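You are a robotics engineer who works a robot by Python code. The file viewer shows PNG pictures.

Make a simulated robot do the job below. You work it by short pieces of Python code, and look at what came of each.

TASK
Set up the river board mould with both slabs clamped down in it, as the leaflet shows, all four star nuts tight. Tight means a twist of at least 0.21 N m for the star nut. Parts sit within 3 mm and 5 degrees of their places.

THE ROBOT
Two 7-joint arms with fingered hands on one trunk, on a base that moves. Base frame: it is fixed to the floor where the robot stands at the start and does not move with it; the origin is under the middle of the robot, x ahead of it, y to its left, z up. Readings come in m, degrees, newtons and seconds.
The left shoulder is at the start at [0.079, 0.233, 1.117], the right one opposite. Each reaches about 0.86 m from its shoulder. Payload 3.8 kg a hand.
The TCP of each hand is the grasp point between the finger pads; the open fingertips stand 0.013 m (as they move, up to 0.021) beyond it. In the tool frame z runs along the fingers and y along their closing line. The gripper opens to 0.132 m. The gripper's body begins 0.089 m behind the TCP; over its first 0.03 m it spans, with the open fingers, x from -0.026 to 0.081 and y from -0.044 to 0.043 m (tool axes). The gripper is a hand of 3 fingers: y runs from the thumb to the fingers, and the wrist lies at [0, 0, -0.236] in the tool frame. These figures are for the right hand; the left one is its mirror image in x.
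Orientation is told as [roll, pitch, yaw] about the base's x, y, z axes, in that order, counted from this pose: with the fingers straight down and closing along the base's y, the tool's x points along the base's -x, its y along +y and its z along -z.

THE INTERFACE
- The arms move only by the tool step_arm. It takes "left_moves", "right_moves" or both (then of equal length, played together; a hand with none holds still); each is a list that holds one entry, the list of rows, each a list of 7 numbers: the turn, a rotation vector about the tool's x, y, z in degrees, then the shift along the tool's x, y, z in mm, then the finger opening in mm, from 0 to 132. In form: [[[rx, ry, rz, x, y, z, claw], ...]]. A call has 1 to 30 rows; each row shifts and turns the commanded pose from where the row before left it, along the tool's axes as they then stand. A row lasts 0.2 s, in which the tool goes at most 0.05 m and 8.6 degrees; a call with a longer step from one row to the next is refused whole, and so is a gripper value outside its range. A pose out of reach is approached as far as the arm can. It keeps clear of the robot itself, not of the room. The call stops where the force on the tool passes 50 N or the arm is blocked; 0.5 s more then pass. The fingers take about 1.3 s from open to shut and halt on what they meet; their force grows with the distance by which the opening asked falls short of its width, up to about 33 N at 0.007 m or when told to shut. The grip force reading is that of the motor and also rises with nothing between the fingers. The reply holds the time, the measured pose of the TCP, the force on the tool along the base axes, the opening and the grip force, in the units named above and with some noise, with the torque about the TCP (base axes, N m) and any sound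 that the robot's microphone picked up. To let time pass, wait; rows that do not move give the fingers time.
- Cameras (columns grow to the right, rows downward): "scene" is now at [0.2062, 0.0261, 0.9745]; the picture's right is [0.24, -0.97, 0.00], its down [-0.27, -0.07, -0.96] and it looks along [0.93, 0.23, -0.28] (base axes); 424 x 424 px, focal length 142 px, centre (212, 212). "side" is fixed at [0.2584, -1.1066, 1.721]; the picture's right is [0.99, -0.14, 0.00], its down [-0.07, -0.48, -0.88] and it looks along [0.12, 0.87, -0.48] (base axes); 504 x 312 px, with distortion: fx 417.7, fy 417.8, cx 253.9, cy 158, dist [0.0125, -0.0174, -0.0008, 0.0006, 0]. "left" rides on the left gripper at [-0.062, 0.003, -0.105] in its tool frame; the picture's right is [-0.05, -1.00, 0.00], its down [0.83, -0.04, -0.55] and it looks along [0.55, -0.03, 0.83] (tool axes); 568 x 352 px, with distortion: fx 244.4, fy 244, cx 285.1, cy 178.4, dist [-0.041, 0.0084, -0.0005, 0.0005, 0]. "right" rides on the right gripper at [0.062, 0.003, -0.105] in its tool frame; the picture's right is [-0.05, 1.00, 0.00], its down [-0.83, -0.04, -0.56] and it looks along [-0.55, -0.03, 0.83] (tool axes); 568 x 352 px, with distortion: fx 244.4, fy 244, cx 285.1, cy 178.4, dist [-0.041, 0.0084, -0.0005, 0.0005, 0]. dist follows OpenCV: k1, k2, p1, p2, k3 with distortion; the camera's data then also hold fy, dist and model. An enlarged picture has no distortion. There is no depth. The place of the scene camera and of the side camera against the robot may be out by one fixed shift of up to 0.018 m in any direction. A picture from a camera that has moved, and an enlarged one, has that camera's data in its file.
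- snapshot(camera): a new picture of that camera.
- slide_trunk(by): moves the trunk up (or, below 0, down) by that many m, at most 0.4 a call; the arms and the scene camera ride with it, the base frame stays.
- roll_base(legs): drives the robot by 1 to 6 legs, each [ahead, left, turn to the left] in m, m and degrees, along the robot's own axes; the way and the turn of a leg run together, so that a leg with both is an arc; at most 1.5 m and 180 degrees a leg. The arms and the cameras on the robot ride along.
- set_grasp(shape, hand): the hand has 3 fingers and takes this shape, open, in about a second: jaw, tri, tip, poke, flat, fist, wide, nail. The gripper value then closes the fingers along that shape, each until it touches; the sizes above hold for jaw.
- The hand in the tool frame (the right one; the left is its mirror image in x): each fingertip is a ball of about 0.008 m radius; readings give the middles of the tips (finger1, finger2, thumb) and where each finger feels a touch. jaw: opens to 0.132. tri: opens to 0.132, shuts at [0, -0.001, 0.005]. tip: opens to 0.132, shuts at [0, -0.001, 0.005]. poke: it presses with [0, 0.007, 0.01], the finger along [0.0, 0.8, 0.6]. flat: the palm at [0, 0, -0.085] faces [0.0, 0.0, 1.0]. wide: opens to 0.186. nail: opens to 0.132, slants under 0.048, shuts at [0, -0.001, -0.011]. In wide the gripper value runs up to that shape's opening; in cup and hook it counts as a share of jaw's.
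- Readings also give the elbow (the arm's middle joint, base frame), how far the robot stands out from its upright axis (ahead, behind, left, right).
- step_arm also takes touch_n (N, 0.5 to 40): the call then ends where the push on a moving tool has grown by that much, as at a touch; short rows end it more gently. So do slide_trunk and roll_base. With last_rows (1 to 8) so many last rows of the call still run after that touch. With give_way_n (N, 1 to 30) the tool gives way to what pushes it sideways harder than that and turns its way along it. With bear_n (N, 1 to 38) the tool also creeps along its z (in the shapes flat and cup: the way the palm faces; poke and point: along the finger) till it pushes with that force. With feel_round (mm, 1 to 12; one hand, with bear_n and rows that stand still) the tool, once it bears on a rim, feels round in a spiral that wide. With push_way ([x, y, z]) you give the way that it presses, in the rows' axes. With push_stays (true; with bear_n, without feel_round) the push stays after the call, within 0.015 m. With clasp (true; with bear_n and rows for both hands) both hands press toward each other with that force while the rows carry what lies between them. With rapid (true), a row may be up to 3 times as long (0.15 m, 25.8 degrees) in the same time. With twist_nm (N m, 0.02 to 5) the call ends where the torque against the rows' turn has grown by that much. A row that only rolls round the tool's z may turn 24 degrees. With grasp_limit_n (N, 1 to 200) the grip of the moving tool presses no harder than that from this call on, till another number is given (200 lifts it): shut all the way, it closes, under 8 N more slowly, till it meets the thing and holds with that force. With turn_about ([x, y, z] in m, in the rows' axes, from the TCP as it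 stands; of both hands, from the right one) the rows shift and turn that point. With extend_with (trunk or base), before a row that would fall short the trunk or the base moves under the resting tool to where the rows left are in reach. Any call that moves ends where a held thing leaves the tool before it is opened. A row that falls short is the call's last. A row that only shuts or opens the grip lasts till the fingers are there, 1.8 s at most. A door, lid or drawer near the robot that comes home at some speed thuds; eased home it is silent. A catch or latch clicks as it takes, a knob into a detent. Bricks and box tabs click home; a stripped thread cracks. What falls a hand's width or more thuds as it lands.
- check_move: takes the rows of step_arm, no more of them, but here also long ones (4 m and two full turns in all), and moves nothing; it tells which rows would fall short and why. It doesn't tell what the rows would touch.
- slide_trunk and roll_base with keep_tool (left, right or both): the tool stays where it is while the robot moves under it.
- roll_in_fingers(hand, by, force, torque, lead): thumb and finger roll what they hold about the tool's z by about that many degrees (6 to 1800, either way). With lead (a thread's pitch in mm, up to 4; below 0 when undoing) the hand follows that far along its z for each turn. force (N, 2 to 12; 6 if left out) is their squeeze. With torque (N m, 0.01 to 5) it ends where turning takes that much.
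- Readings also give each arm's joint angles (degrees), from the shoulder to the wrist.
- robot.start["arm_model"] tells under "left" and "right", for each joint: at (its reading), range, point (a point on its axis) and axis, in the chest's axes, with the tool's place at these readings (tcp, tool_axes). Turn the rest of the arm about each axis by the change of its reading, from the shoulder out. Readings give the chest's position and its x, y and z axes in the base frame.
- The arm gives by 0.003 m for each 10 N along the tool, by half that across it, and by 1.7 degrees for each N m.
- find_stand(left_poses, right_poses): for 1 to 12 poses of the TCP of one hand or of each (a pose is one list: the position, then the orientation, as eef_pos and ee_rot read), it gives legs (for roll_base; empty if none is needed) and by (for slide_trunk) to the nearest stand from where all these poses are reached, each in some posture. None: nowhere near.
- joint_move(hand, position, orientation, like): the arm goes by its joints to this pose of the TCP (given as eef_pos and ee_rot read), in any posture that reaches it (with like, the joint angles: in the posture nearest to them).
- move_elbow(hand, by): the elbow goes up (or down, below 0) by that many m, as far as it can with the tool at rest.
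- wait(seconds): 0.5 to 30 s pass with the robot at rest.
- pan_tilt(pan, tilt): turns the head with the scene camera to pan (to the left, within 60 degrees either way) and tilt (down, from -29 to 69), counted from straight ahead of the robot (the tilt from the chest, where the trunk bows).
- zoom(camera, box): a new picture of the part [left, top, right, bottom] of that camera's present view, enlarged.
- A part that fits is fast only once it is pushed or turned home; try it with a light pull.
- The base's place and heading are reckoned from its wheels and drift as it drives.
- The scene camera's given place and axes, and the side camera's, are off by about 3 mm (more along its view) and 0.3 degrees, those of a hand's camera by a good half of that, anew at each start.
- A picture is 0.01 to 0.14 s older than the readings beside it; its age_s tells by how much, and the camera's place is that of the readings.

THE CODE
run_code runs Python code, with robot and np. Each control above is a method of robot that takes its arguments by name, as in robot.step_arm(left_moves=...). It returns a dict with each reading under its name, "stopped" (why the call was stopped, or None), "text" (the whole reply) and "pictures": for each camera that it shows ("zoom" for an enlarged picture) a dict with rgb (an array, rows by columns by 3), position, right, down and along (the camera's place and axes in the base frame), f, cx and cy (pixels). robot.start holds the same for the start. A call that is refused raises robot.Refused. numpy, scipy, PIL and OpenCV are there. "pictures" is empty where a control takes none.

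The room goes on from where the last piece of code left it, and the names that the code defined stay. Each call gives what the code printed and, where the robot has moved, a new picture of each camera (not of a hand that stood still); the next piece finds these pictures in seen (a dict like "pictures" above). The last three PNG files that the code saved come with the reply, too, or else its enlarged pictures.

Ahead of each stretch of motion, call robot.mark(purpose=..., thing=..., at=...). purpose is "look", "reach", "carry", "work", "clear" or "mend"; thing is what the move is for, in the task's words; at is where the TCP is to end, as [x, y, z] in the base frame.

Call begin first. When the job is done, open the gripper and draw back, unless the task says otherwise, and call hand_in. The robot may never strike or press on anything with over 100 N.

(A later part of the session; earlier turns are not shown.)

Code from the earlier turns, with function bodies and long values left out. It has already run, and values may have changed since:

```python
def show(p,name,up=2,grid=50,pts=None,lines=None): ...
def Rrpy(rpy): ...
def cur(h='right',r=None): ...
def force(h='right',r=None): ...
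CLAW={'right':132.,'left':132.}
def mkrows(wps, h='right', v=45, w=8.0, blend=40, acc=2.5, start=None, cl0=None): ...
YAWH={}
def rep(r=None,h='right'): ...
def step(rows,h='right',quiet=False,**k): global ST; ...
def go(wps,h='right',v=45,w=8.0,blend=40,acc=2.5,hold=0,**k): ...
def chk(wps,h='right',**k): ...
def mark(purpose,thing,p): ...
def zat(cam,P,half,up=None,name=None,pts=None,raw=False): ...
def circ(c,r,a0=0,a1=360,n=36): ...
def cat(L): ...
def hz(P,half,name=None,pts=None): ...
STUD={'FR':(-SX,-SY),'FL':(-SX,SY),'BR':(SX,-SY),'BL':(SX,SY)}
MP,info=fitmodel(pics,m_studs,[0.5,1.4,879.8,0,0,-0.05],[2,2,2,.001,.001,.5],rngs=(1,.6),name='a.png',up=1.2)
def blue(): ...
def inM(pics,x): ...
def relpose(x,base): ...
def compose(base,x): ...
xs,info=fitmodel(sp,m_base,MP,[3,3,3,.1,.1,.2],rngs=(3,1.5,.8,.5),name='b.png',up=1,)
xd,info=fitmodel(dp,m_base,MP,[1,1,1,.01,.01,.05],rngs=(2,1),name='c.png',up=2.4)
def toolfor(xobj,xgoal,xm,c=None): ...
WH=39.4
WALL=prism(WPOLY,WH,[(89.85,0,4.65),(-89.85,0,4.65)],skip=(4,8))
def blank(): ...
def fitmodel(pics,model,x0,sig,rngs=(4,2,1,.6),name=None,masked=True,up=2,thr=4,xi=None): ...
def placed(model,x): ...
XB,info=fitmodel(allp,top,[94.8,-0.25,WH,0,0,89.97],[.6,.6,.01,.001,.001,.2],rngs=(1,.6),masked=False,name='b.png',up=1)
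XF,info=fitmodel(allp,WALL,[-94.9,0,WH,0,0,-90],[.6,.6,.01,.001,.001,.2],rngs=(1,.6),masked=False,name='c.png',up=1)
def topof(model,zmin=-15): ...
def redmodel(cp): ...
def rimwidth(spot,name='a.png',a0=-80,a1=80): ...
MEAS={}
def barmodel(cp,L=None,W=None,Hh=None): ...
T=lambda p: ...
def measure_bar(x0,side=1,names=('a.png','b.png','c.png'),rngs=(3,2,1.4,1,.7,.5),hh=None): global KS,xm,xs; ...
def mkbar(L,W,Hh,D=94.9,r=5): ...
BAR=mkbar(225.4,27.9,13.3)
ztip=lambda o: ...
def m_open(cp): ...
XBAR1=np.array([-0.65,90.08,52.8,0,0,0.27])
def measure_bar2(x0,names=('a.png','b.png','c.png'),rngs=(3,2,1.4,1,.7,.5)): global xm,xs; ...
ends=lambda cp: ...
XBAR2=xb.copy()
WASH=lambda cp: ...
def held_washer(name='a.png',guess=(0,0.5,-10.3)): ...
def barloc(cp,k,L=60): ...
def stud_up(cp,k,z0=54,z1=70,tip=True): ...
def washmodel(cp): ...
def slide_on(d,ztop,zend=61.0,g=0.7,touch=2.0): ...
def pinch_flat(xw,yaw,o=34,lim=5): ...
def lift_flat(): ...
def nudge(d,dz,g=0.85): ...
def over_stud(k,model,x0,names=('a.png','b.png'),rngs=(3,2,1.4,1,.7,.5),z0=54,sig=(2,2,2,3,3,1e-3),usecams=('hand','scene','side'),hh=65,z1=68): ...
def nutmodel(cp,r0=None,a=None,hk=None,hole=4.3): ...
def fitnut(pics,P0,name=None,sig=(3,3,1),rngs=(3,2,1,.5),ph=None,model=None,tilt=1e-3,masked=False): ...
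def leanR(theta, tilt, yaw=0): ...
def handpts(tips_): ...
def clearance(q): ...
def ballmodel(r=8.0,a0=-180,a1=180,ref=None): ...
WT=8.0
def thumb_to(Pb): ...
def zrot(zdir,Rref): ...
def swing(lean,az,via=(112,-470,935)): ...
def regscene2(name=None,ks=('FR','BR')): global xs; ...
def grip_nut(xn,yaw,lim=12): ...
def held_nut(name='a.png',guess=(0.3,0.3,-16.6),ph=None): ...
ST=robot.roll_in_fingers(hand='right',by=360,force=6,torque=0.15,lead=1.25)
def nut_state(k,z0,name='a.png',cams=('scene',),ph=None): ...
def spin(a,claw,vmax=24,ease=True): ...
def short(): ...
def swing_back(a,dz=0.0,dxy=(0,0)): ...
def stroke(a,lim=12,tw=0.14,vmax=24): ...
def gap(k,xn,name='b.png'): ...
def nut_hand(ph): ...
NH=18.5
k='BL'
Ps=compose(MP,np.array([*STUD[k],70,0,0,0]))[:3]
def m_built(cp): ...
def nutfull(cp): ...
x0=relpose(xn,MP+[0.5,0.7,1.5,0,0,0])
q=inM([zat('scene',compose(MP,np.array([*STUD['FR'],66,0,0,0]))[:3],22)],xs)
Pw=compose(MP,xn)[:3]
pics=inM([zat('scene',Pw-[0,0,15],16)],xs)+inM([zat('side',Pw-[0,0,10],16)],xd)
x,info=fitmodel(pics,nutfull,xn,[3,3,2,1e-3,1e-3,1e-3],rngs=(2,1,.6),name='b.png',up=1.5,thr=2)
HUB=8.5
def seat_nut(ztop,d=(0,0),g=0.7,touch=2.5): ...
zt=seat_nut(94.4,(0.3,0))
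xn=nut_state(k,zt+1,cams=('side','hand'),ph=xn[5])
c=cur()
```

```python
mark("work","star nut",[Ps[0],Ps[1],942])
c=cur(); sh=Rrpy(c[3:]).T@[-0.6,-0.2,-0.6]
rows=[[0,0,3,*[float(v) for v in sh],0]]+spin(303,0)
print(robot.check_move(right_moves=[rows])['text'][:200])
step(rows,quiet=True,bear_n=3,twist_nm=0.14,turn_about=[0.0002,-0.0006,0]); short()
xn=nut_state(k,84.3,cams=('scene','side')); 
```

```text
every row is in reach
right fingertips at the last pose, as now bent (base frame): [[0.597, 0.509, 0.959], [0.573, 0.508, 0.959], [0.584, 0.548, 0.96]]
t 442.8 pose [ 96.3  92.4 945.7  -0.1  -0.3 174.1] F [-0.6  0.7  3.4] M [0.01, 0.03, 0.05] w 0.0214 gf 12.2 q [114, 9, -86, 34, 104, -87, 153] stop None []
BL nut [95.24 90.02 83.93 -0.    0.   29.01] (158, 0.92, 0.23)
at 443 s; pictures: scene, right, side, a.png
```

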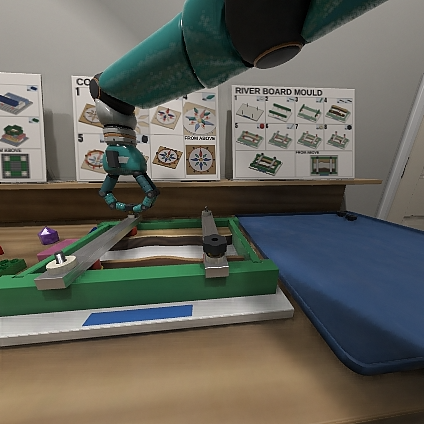

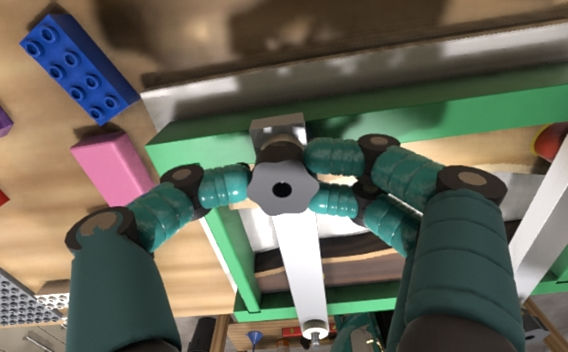

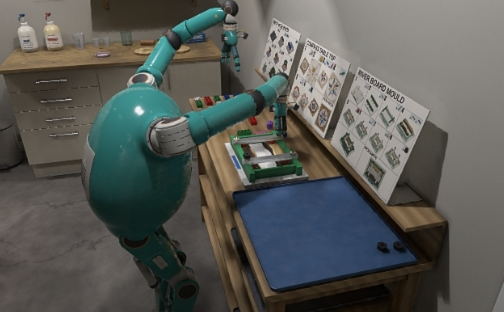

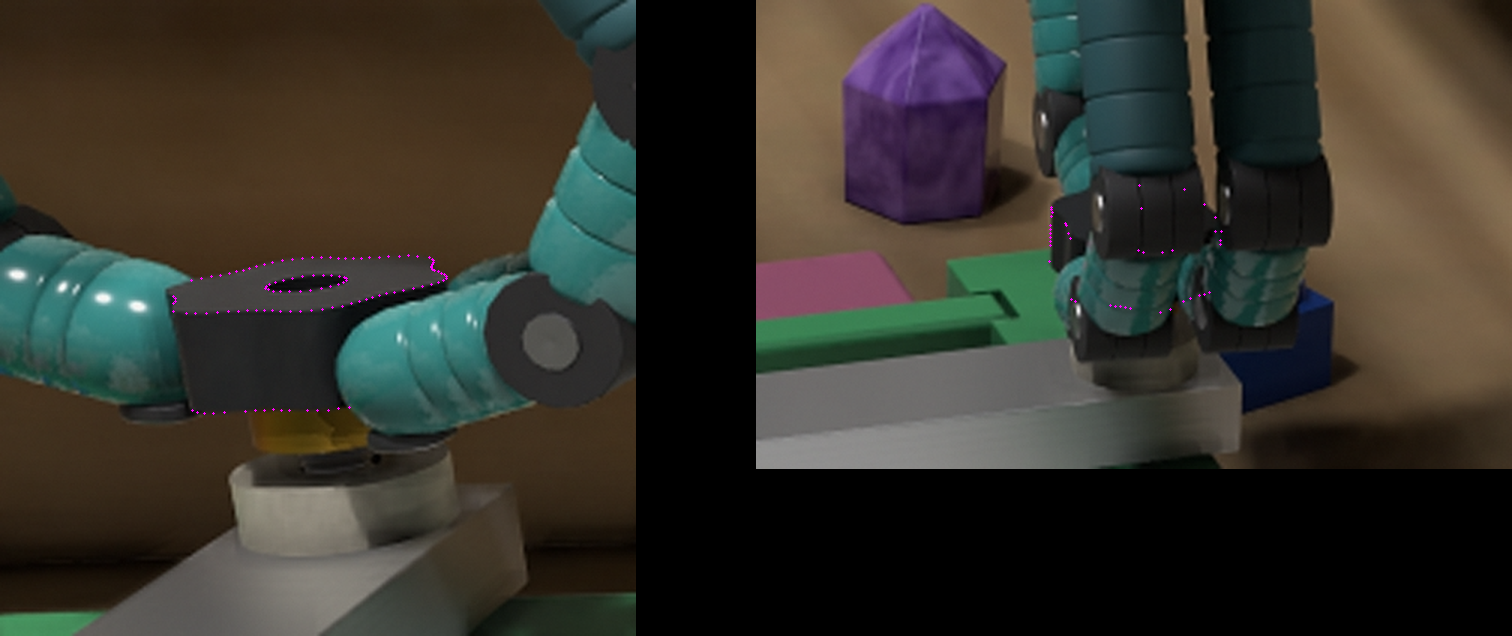

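```python
def hubgap(k,name='b.png',zh=62.5):
    Pw=compose(MP,np.array([*STUD[k],66,0,0,0]))[:3]; q=inM([zat('scene',Pw,26 if k[0]=='F' else 14)],xs)
    def wm(cp):
        a=np.degrees(np.arctan2(cp[1],cp[0])); return cat([circ([0,0,0],12,a-75,a+75,n=40),circ([0,0,-WT],12,a-75,a+75,n=40)])
    xw,info=fitmodel(q,wm,[*STUD[k],61.4,0,0,0],[.4,.7,.7,1e-3,1e-3,1e-3],rngs=(1.2,.8,.5),name=name,up=1.5); print('washer',xw[:3].round(2),info); return xw
for i in range(3):
    swing_back(305 if i==0 else 306,dz=0.7 if i==0 else 1.05); stroke(306,lim=11)
    if ST['stopped']: break
xn=nut_state(k,80.8,cams=('scene',)); xw=hubgap(k); print('gap',xn[2]-18.7-xw[2])
```

```text
t 447.5 pose [ 98.4  91.3 943.4   0.1  -0.4 119.6] F [ 0.4 -0.4  0.7] M [0.0, 0.01, -0.05] w 0.0381 gf 0.0 q [111, 9, -76, 34, 95, -90, -152] stop None []
t 452.0 pose [ 98.2  92.6 944.5   0.   -0.1 173. ] F [ 3.1  1.8 -0.8] M [-0.03, 0.01, 0.0] w 0.0215 gf 10.9 q [114, 9, -86, 34, 104, -87, 154] stop None []
t 456.8 pose [ 97.   91.6 943.8   0.3   0.1 119.3] F [ 0.6 -0.3  0.1] M [-0.01, 0.0, 0.01] w 0.0386 gf 0.1 q [112, 9, -79, 34, 97, -89, -152] stop None []
t 461.8 pose [ 97.2  92.  943.3  -0.1  -0.1 173.2] F [-0.5 -0.1  0.4] M [-0.01, 0.0, 0.03] w 0.0207 gf 7.7 q [113, 9, -87, 33, 105, -86, 153] stop None []
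t 466.5 pose [ 96.   92.2 941.9   0.2  -0.3 119.4] F [-0.5 -1.   0.2] M [0.02, 0.01, -0.01] w 0.036 gf 0.0 q [111, 9, -79, 34, 97, -89, -152] stop None []
t 471.8 pose [ 96.3  92.1 941.7   0.   -0.3 173.4] F [-1.5 -1.2 -1.7] M [0.04, -0.02, 0.01] w 0.0199 gf 10.6 q [113, 9, -85, 33, 103, -87, 153] stop None []
BL nut [95.02 89.87 80.76 -0.    0.   12.46] (118, 0.99, 0.21)
washer [95.04 89.32 61.33] (54, 1.0, 0.22)
gap 0.7366819136348113
at 472 s; pictures: scene, right, side, a.png, b.png
```

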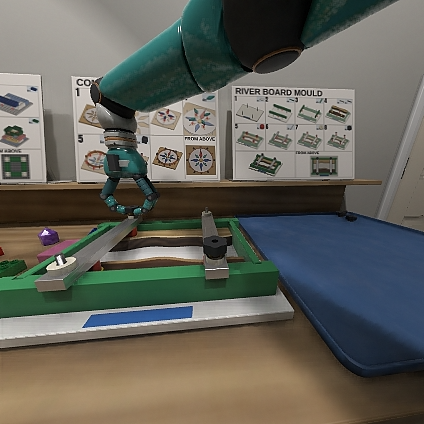

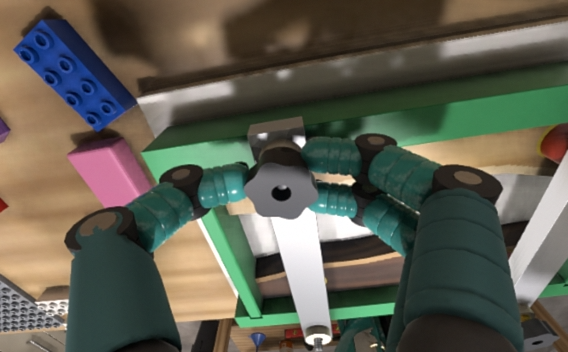

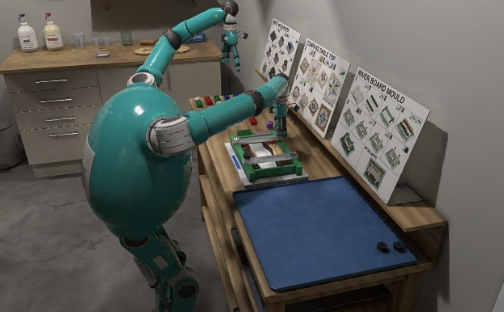

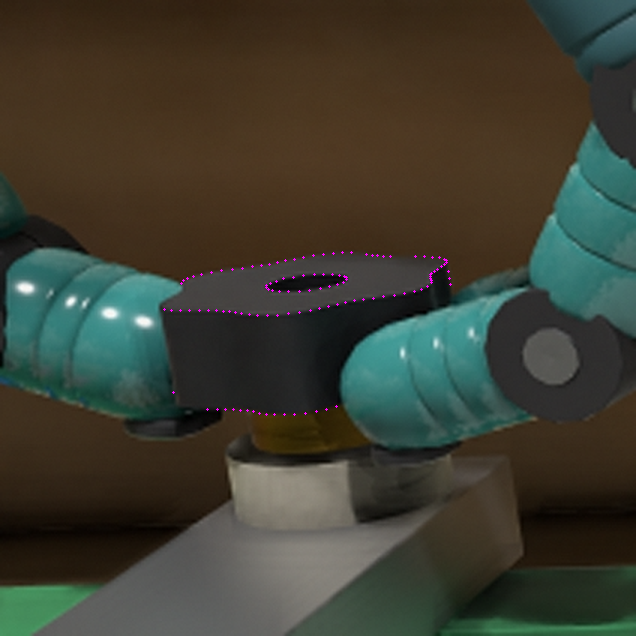

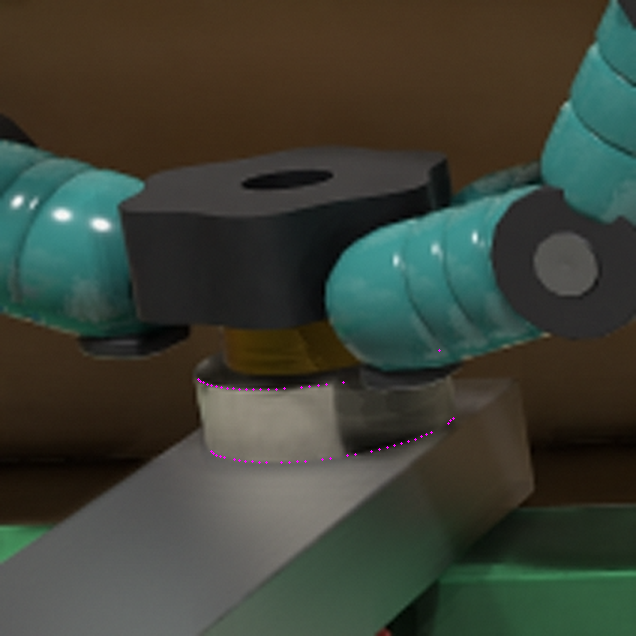

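```python
def last_stroke(fast,slow=150,lim=18):
    step([[0,0,0,0,0,0,0]],quiet=True,grasp_limit_n=lim)
    rows=spin(fast,0) if fast>=30 else []
    step(rows+[[0,0,5.5,0,0,0,0]]*min(30-len(rows),int(slow/5.5)),quiet=True,twist_nm=0.12); short()
    return ST['stopped']
def tighten(ph,goal=0.30):
    M=ST['right_moment'][2]
    for i in range(8):
        a=float(np.clip((goal+0.02-M)/0.047,1.0,7.0)); n=int(np.ceil(a/2.5))
        step([[0,0,a/n,0,0,0,0]]*n+[[0,0,0,0,0,0,0]],quiet=True,twist_nm=0.55)
        x,info=nut_hand(ph); ph=x[5]; M=ST['right_moment'][2]; print(cur()[5].round(1),'M',ST['right_moment'],'F',force().round(1),'nut',round(ph,1),info,ST['stopped'],[ST[a] for a in ST if 'sound' in a])
        if M>=goal: break
    return ph
c=cur(); swing_back(102.5-(c[5]-360),dz=-0.3)
st=last_stroke(130)
if st:
    xn=nut_state(k,80.1,cams=('scene','hand')); xw=hubgap(k); print('gap',xn[2]-18.7-xw[2])
    ph=tighten(xn[5])
```

```text
t 476.3 pose [ 96.7  92.4 944.4   0.5   0.  102.5] F [-0.   0.7  0.2] M [-0.01, 0.02, -0.03] w 0.0378 gf 0.0 q [112, 8, -79, 32, 97, -89, -136] stop None []
t 484.6 pose [  96.    92.8  943.1    0.    -0.2 -154.1] F [0.8 2.9 0. ] M [-0.05, -0.02, 0.09] w 0.021 gf 17.8 q [113, 8, -85, 33, 103, -87, 120] stop None []
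at 485 s; pictures: scene, right, side
```

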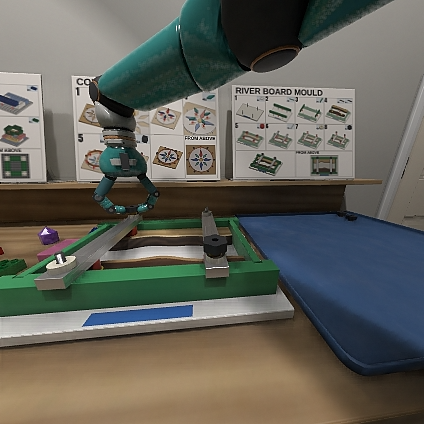

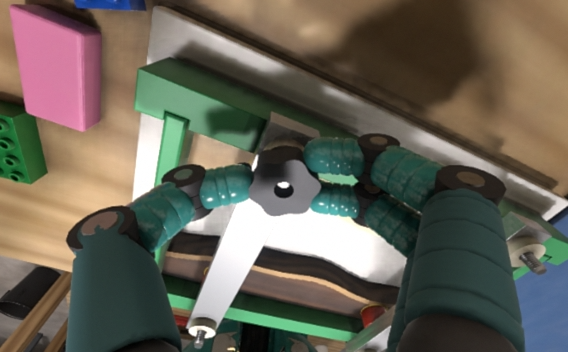

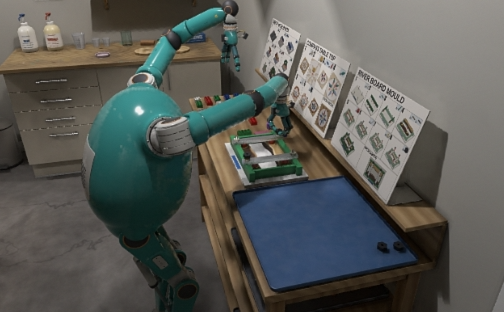

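```python
x,info=nut_hand(cur()[5]+90+3); print(x.round(1),info)
ph=tighten(x[5])
xn=nut_state(k,80.0,cams=('scene',)); xw=hubgap(k); print('gap',xn[2]-18.7-xw[2])
```

```text
[ 95.4  93.4 961.1  -0.1   0.1 -58.9] (122, 0.96, 0.17)
-159.0 M [-0.05, 0.0, 0.1] F [0.9 1.6 0.6] nut -63.6 (115, 0.94, 0.19) None []
-163.7 M [-0.06, 0.01, 0.08] F [1.5 1.2 1. ] nut -67.6 (112, 0.96, 0.18) None []
-168.5 M [-0.03, 0.01, 0.12] F [ 0.7  1.1 -0.4] nut -71.8 (118, 0.93, 0.19) None []
-172.9 M [-0.06, 0.02, 0.14] F [1.3 3.5 0.4] nut -75.0 (118, 0.97, 0.19) None []
-176.8 M [-0.07, -0.04, 0.14] F [1.7 2.6 0.8] nut -77.5 (120, 0.94, 0.19) None []
179.5 M [-0.04, 0.0, 0.15] F [1.2 4.1 0.7] nut -80.2 (117, 0.97, 0.24) None []
175.8 M [-0.06, 0.0, 0.16] F [ 2.4  2.8 -0.2] nut -82.9 (113, 0.94, 0.24) None []
172.5 M [-0.02, 0.03, 0.15] F [ 2.4  2.1 -0.8] nut -85.1 (115, 0.94, 0.22) None []
BL nut [95.   89.76 79.97  0.    0.   35.42] (108, 0.99, 0.18)
washer [95.07 89.28 61.31] (61, 0.95, 0.28)
gap -0.04525122164675821
at 491 s; pictures: scene, right, side, a.png, b.png
```

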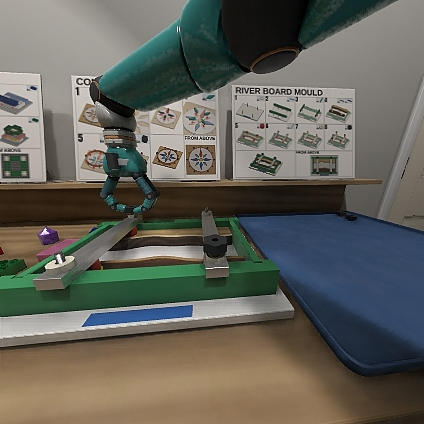

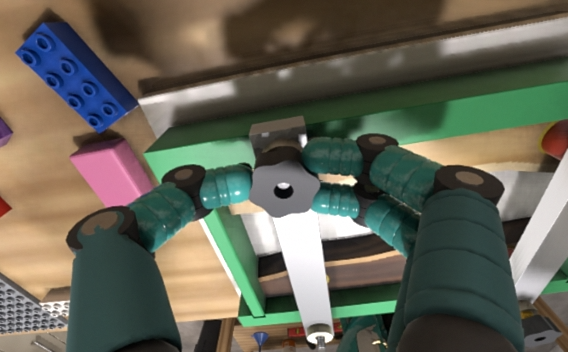

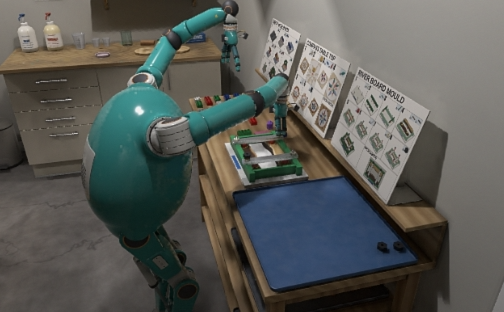

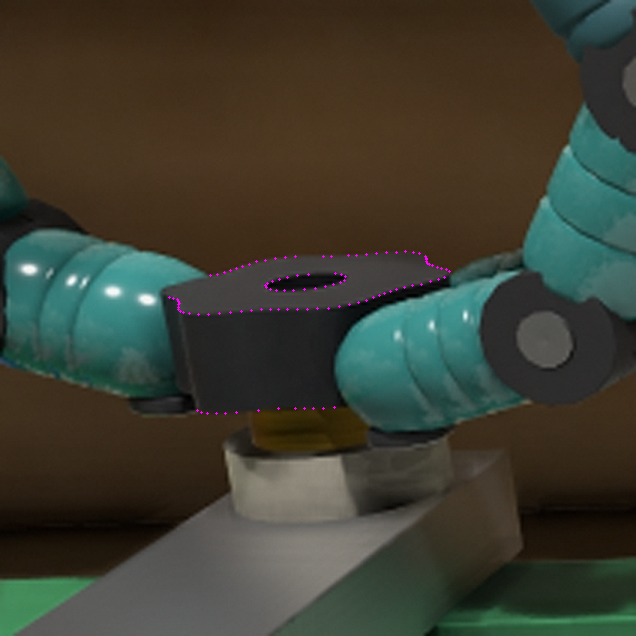

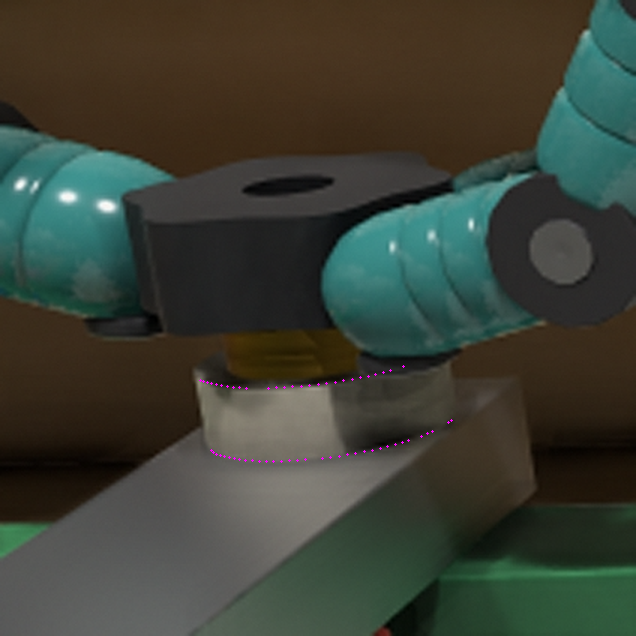

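```python
xwf=hubgap('FL','c.png')
c=cur(); ya=(xn[5]-90)%60-120; print(ya)
swing_back(ya-(c[5]-360),dz=0,dxy=(0.4,0.5))
step([[0,0,0,0,0,0,0]],quiet=True,grasp_limit_n=24); short()
step([[0,0,4,0,0,0,0]]*16,quiet=True,twist_nm=0.29); short()
x,info=nut_hand(cur()[5]+90+6); print(x.round(1),info)
```

```text
washer [-95.11  90.52  61.28] (67, 1.0, 0.17)
-114.57652931355625
t 493.1 pose [  97.3   91.6  942.6   -0.3   -0.2 -114.7] F [-0.  -1.   0.3] M [0.02, 0.04, 0.0] w 0.0377 gf 0.0 q [113, 9, -84, 33, 102, -87, 81] stop None []
t 494.8 pose [  97.7   91.5  942.1   -0.2   -0.1 -114.9] F [-0.  -1.7  0.8] M [0.01, -0.02, 0.03] w 0.0197 gf 22.7 q [113, 9, -84, 33, 102, -87, 81] stop None []
t 499.6 pose [  98.3   92.8  942.7   -0.    -0.3 -151.7] F [ 1.  -0.1  0.5] M [-0.05, -0.01, 0.18] w 0.018 gf 23.9 q [112, 9, -83, 33, 101, -88, 118] stop stopped in row 10 (right hand): the torque grew by the amount asked; the commanded pose is now the measured one []
[ 96.6  94.1 961.   -0.1   0.1 -45. ] (127, 0.94, 0.22)
at 500 s; pictures: scene, right, side, c.png
```

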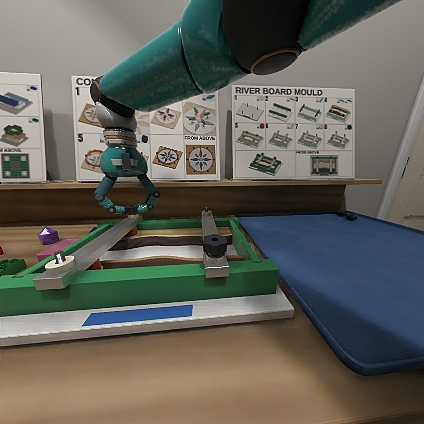

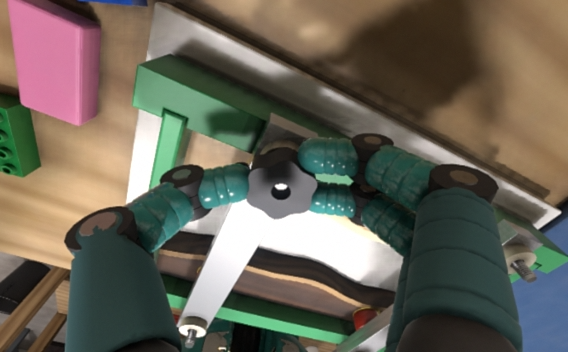

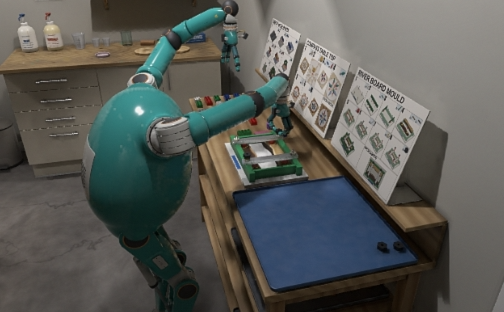

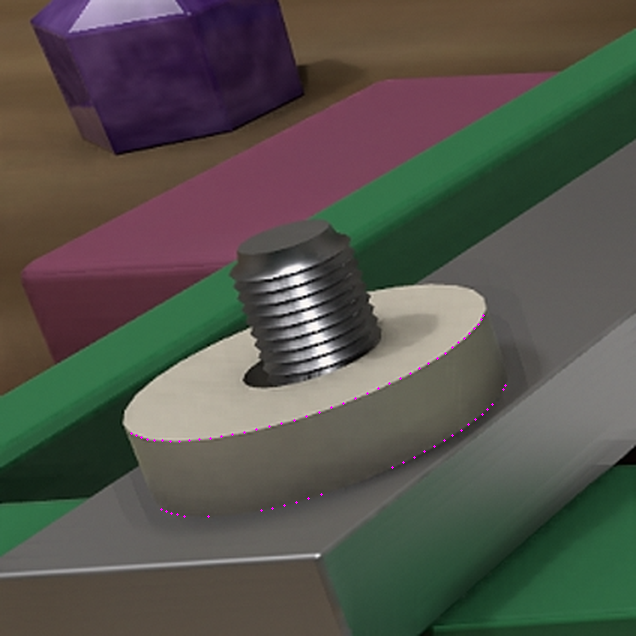

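```python
ph=x[5]
step([[0,0,0,0,0,0,0]]*2,quiet=True,grasp_limit_n=200); short()
for i in range(4):
    step([[0,0,1.75,0,0,0,0]]*2,quiet=True,twist_nm=0.3)
    x,info=nut_hand(ph); ph=x[5]; print(cur()[5].round(1),'M',ST['right_moment'],'F',force().round(1),'nut',round(ph,1),info,ST['stopped'],ST['right_finger_force'])
    if ST['right_moment'][2]>0.29: break
```

```text
t 500.1 pose [  98.1   92.8  942.4   -0.    -0.3 -151.7] F [ 1.9 -0.1 -1. ] M [-0.01, 0.01, 0.21] w 0.0183 gf 33.4 q [112, 9, -83, 33, 101, -88, 118] stop None []
-155.0 M [-0.01, 0.02, 0.36] F [ 3.   0.5 -0.3] nut -46.7 (126, 0.92, 0.22) None 33.4
at 501 s; pictures: scene, right, side, 1661_zoom.png
```

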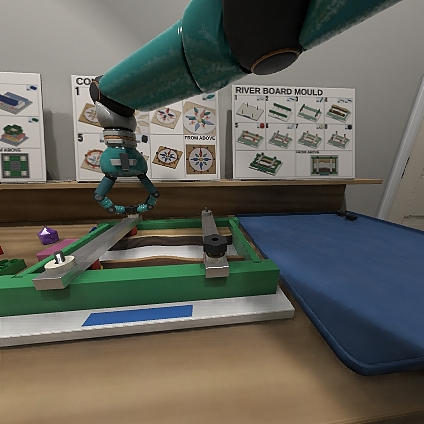

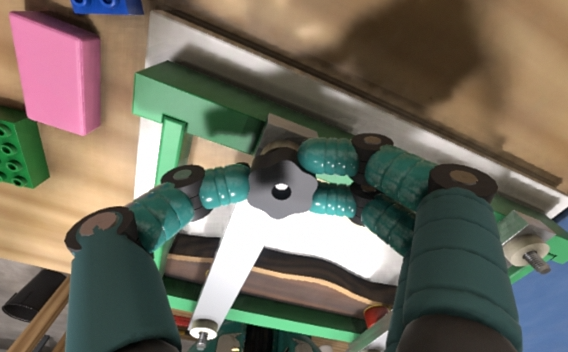

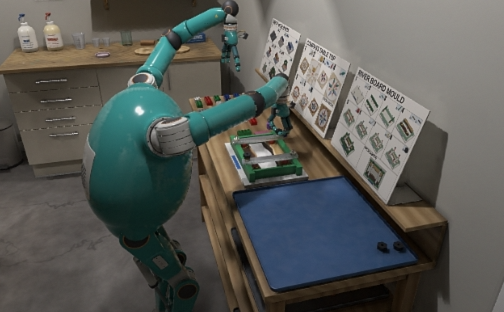

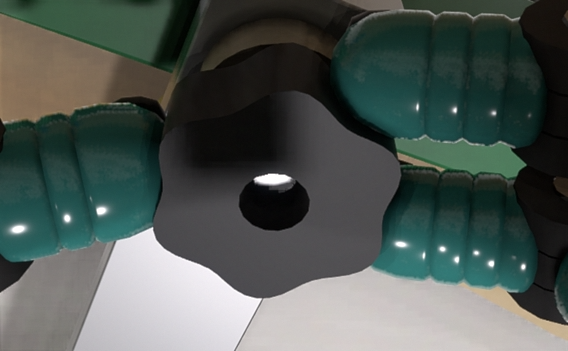

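```python
for i in range(2):
    ST=robot.wait(seconds=0.6); x,info=nut_hand(ph); ph=x[5]; print(cur()[5].round(1),'M',ST['right_moment'],'nut',round(ph,1),info)
print([a for a in ST.keys()][-8:]); blank()
```

```text
-155.0 M [-0.04, 0.01, 0.29] nut -46.9 (125, 0.93, 0.21)
-155.0 M [-0.02, -0.01, 0.25] nut -47.1 (122, 0.94, 0.18)
['right_elbow', 'trunk travel left (down, up)', 'robot x, y, heading', 'stands out', 'chest position', 'chest axes', 'head pan, tilt', 'pictures']
at 502 s; pictures: scene, side, z.png
```

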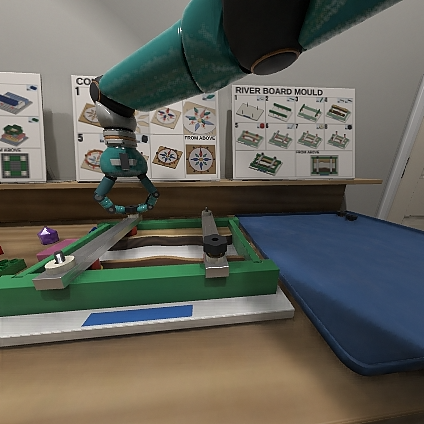

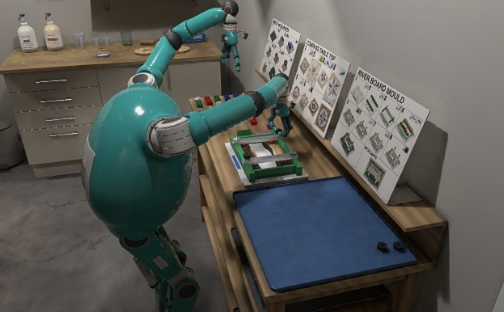

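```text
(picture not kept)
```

```python
M0=ST['right_moment'][2]
step([[0,0,1.5,0,0,0,0]]*9,quiet=True,twist_nm=0.39-M0); short()
x,info=nut_hand(ph-3); ph=x[5]; print('nut',round(ph,1),info); blank()
```

```text
t 506.0 pose [  97.8   92.5  942.4    0.    -0.1 -168.3] F [ 3.8  0.2 -0.4] M [0.01, 0.01, 0.43] w 0.0174 gf 33.1 q [112, 9, -83, 33, 101, -88, 135] stop None []
nut -57.8 (123, 0.93, 0.29)
at 506 s; pictures: scene, right, side, z.png
```

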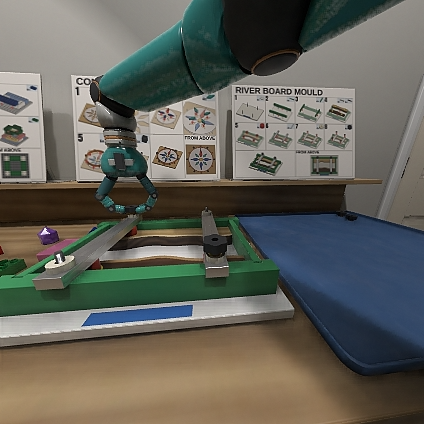

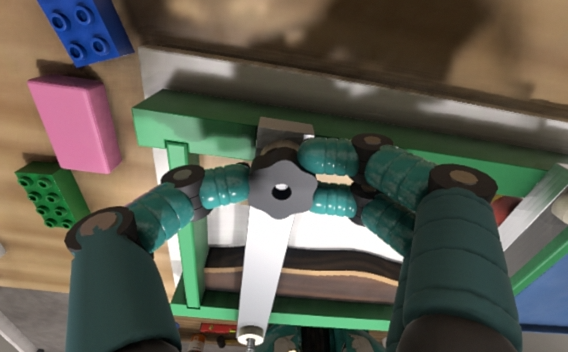

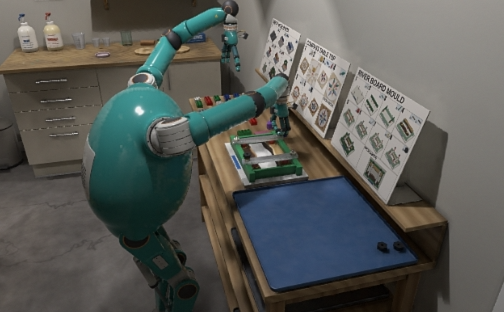

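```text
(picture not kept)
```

```python
c=cur(); YAWH['right']=c[5] if c[5]<0 else c[5]-360
mark("clear","star nut",[c[0],c[1],998]); step([[0,0,0,0,0,0,39]],quiet=True)
xC=MEAS['nutC'].copy(); yC=(xC[5]-60)-90; dC=np.array([-np.sin(np.radians(yC)),np.cos(np.radians(yC))]); TC=xC[:2]-(74-20.5)*dC; print(yC,TC)
mark("reach","star nut",[TC[0],TC[1],881])
wps=[[c[0],c[1],1000,0,0,YAWH['right']+3,39],[80,-300,1000,0,0,-120,60],[85,TC[1]+25,965,0,0,yC,132],[100,TC[1]+2,912,0,0,yC,132]]
rows,Q=mkrows(wps,v=44,w=7.5,blend=[22,80,35]); print(min(clearance(q)[0] for q in Q),robot.check_move(right_moves=[rows])['text'][:200])
step(rows); YAWH['right']=yC
ST=robot.set_grasp(shape='jaw',hand='right'); CLAW['right']=132; rep(); print(ST['right_fingertips'])
for kk,nm in (('nutC','a.png'),('nutD','b.png')):
    x0=MEAS[kk]; x,info=fitnut([hz(x0[:3],60)],x0[:3],ph=x0[5],sig=(3,3,.7),name=nm,masked=True); print(kk,x.round(2),info); MEAS[kk+'2']=x
```

```text
-92.59979573415578 [ 139.0666 -622.3417]
10.6 every row is in reach
right fingertips at the last pose, as now bent (base frame): [[0.712, -0.165, 0.924], [0.714, -0.189, 0.924], [0.657, -0.183, 0.925]]
t 512.0 pose [  98.8 -619.3  914.     0.    -0.2  -92.6] F [ 0.5  0.3 -0.5] M [-0.03, 0.04, 0.03] w 0.1313 gf 0.1 q [ 81.  90. -82.  59. 108. -78.  -2.] elb [-191. -564. 1203.] stop None ["right joints allow a turn about the tool's z of: [170.0, -170.0]"] []
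t 512.9 pose [  98.7 -619.2  914.4    0.    -0.2  -92.7] F [-1.1  0.1 -0.1] M [0.04, 0.01, 0.02] w 0.1313 gf 0.0 q [ 81.  90. -82.  59. 108. -78.  -2.] elb [-191. -564. 1203.] stop None [] []
[[0.0121, 0.0743, 0.0056], [-0.0126, 0.0734, 0.0048], [-0.0002, -0.0743, 0.0033]]
nutC [ 192.46 -621.89  882.12    0.      0.     57.47] (95, 0.88, 0.27)
nutD [ 241.61 -633.33  882.17   -0.     -0.      3.46] (151, 0.97, 0.21)
at 513 s; pictures: scene, right, side, a.png, b.png
```

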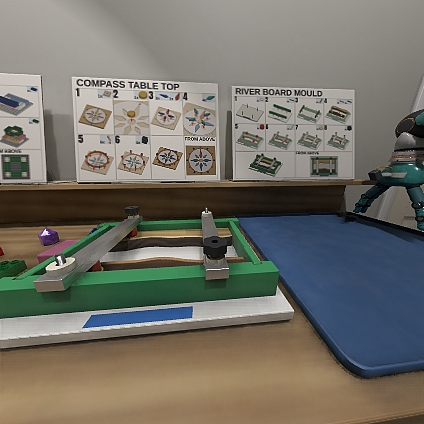

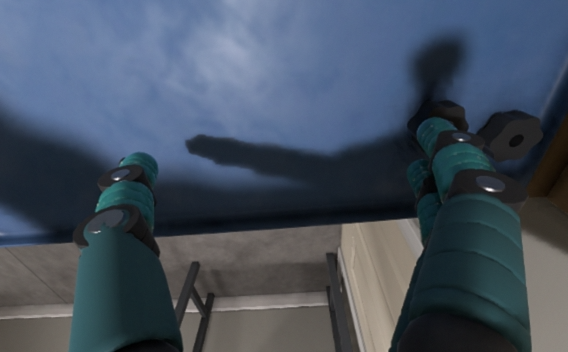

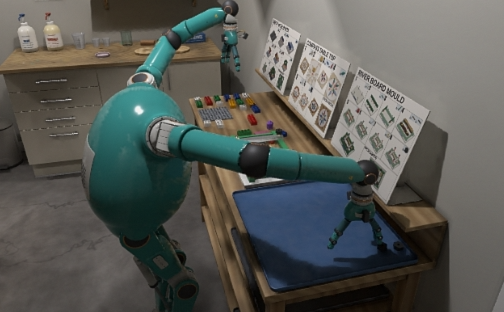

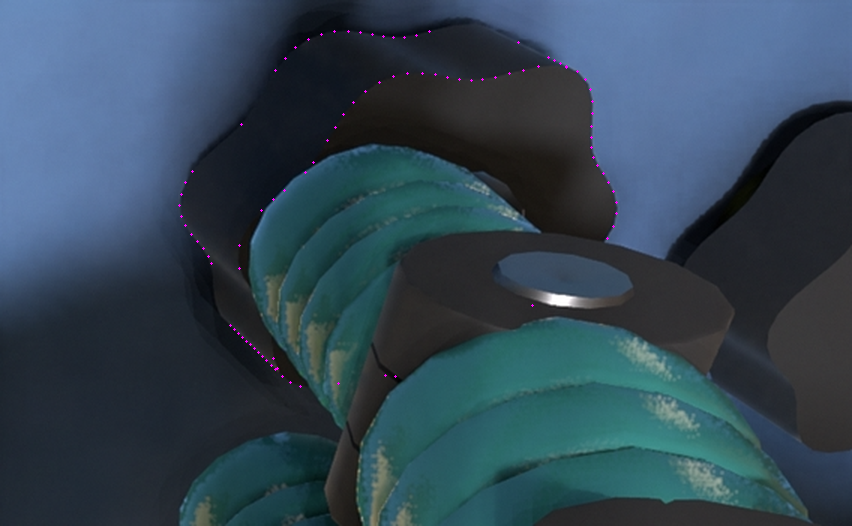

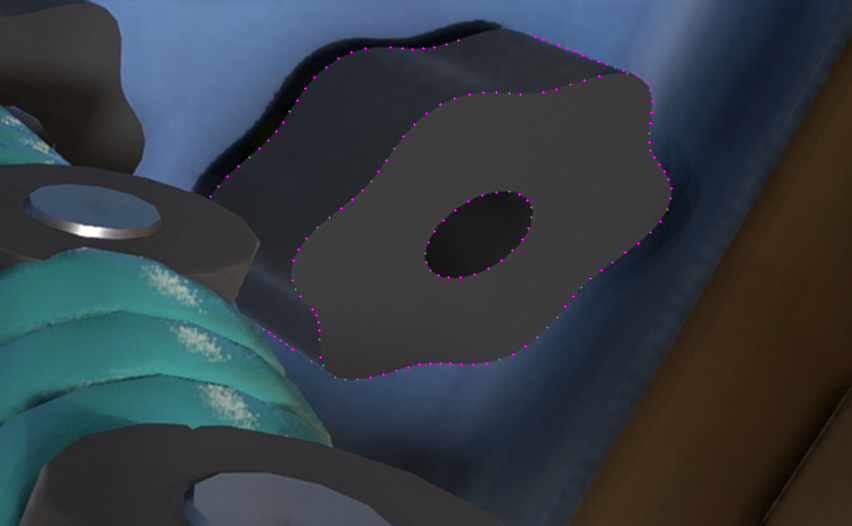

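```python
import inspect
print(cur(), CLAW, YAWH)
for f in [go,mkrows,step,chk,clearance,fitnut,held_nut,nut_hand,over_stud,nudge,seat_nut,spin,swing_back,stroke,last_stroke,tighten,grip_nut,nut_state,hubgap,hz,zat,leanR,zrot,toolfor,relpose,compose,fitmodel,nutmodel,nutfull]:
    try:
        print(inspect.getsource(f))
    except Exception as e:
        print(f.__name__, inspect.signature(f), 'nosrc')
print(MEAS)
```

```text
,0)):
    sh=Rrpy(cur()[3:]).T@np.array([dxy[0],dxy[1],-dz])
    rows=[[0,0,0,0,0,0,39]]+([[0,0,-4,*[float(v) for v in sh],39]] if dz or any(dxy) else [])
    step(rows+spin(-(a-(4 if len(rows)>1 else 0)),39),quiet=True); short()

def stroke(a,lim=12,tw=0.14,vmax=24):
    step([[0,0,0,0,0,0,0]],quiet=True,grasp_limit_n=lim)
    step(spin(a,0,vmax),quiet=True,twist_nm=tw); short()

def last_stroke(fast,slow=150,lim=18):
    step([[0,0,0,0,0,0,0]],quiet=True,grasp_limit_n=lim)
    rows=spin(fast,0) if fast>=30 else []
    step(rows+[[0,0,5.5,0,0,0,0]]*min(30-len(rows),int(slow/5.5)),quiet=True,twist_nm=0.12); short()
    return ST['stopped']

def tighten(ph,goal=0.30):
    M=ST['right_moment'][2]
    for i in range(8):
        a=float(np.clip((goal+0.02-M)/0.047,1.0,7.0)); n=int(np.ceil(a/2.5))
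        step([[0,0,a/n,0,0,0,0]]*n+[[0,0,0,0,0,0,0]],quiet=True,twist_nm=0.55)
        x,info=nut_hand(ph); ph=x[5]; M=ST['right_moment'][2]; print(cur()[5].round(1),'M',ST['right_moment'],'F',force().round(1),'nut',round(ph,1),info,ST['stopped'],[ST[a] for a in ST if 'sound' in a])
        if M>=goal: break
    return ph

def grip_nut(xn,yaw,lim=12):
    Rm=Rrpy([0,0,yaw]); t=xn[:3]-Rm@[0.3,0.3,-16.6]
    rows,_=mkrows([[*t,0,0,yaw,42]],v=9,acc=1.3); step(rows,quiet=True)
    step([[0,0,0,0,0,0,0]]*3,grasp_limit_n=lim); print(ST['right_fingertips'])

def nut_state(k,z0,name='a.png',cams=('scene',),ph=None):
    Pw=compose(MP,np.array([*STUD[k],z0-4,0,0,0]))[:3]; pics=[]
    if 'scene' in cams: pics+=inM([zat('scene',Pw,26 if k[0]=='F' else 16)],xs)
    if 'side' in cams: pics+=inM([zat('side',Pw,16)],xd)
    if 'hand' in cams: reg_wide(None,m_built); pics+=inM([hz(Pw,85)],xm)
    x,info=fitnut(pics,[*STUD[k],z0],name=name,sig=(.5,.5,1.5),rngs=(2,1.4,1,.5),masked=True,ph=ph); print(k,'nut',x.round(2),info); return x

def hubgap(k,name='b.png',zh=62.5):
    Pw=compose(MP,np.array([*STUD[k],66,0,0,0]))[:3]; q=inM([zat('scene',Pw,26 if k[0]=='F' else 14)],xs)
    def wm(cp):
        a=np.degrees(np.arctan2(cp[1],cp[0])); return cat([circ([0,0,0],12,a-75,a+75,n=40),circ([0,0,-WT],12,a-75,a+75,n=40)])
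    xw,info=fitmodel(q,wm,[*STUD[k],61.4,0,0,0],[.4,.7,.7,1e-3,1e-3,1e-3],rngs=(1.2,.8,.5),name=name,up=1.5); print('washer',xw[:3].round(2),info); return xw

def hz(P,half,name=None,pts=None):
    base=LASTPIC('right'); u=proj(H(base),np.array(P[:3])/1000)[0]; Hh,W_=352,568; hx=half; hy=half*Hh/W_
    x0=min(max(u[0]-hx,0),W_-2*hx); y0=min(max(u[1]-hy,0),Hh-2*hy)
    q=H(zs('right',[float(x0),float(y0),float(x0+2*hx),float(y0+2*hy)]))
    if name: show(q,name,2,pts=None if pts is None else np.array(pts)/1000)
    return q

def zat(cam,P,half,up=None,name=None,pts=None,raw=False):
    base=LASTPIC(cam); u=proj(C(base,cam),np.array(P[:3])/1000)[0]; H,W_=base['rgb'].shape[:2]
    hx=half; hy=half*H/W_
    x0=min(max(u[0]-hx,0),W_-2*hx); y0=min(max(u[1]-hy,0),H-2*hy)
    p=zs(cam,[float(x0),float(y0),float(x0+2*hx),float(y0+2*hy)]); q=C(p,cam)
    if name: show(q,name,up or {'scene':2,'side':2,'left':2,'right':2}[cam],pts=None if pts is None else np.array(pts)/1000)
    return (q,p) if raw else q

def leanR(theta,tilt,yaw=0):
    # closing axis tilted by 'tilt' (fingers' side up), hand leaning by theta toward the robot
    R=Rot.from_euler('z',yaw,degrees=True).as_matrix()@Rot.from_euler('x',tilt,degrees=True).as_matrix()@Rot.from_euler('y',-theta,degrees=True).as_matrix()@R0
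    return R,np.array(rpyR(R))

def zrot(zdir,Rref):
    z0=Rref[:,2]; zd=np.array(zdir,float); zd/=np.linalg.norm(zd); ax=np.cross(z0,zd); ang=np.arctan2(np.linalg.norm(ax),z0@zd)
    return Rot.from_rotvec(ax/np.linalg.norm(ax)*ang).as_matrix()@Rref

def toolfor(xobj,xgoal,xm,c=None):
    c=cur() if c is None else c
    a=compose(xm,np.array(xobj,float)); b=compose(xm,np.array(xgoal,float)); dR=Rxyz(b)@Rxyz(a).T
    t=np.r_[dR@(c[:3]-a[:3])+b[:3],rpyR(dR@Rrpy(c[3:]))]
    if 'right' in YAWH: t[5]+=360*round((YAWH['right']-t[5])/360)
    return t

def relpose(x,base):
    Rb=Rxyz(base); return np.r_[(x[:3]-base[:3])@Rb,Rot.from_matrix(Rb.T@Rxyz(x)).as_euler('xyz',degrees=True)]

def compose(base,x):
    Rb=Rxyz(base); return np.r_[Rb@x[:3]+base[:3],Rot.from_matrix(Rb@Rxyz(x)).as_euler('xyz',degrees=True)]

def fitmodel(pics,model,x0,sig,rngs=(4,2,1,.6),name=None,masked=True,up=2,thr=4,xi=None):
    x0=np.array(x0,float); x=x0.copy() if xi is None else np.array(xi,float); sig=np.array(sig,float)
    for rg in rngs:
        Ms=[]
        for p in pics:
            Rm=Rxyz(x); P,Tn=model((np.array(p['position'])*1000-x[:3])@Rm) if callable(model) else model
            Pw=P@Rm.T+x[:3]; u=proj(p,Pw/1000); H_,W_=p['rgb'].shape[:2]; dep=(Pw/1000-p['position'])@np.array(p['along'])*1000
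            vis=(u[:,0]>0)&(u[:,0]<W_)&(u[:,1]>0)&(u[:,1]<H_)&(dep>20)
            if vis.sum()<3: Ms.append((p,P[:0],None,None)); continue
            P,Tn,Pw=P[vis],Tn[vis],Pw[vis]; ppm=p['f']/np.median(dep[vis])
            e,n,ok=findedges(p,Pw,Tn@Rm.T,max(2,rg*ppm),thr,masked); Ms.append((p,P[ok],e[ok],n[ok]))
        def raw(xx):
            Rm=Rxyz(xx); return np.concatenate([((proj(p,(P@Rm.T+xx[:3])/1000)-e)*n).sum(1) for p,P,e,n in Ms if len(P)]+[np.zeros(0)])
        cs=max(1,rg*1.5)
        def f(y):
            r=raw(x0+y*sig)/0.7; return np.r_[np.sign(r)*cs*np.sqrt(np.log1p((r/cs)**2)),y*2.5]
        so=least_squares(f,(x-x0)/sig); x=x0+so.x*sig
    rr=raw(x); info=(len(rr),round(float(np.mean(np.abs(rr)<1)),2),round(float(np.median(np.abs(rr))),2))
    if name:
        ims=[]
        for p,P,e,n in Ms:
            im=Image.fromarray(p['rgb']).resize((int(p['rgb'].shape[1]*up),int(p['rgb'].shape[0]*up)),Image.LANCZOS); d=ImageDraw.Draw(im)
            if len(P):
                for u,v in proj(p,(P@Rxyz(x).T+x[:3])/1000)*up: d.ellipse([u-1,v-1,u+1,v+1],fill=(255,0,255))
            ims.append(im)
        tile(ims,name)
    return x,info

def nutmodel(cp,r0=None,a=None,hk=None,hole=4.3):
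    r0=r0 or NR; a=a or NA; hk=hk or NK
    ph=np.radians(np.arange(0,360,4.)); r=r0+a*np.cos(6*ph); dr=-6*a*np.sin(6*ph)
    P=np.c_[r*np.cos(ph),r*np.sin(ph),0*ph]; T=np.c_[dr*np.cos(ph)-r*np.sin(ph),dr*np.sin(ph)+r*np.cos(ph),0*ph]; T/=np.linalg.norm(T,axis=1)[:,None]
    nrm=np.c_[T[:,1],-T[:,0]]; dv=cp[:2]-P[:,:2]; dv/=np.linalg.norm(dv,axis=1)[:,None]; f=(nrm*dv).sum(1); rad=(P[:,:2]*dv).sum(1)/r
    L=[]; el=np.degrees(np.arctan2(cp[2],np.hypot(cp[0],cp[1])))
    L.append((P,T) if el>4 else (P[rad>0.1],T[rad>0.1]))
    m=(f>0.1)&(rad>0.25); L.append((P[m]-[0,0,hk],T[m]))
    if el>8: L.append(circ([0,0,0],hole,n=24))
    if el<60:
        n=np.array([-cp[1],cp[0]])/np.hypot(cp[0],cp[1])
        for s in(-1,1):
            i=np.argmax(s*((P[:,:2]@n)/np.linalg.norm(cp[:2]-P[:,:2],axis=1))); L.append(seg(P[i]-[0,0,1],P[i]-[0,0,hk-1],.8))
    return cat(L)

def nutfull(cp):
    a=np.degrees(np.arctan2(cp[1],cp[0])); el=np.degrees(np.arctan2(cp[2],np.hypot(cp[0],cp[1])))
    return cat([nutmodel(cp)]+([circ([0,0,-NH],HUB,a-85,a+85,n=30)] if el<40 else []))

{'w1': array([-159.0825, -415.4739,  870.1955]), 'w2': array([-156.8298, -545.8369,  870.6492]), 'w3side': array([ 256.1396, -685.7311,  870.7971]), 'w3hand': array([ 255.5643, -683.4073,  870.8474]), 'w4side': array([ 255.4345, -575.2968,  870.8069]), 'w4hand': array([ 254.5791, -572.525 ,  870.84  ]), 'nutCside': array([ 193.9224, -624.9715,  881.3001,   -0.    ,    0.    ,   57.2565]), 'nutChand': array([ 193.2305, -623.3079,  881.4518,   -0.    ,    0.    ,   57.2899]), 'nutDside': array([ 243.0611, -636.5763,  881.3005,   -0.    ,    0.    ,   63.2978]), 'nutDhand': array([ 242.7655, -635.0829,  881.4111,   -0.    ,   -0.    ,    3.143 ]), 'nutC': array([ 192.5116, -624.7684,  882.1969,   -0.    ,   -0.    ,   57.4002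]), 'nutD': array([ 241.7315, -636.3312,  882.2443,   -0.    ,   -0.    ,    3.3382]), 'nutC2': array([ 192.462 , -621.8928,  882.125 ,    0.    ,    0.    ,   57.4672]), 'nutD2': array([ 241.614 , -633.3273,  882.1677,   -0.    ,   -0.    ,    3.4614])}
at 513 s; pictures: none, as the robot has not moved
```

```python
print(cur(), CLAW, YAWH)
```

```text
[  98.6888 -619.2327  914.4       0.       -0.2     -92.7318] {'right': 132, 'left': 132.0} {'right': np.float64(-92.59979573415578)}
at 513 s; pictures: none, as the robot has not moved
```

```python
q=hz(MEAS['nutC2'][:3],140,name='a.png')
q=zat('side',MEAS['nutC2'][:3],60,name='b.png')
print(ST['right_fingertips'],ST.get('right_joints'), [k for k in ST])
```

```text
[[0.0121, 0.0743, 0.0056], [-0.0126, 0.0734, 0.0048], [-0.0002, -0.0743, 0.0033]] None ['stopped', 'text', 'clock', 'left_eef_pos', 'left_ee_rot', 'left_force', 'left_moment', 'left_grip_width', 'left_finger_force', 'left_shape', 'left_fingertips', 'left_joint angles', 'left_elbow', 'right_eef_pos', 'right_ee_rot', 'right_force', 'right_moment', 'right_grip_width', 'right_finger_force', 'right_shape', 'right_fingertips', 'right_joint angles', 'right_elbow', 'trunk travel left (down, up)', 'robot x, y, heading', 'stands out', 'chest position', 'chest axes', 'head pan, tilt', 'pictures']
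at 513 s; pictures: a.png, b.png
```

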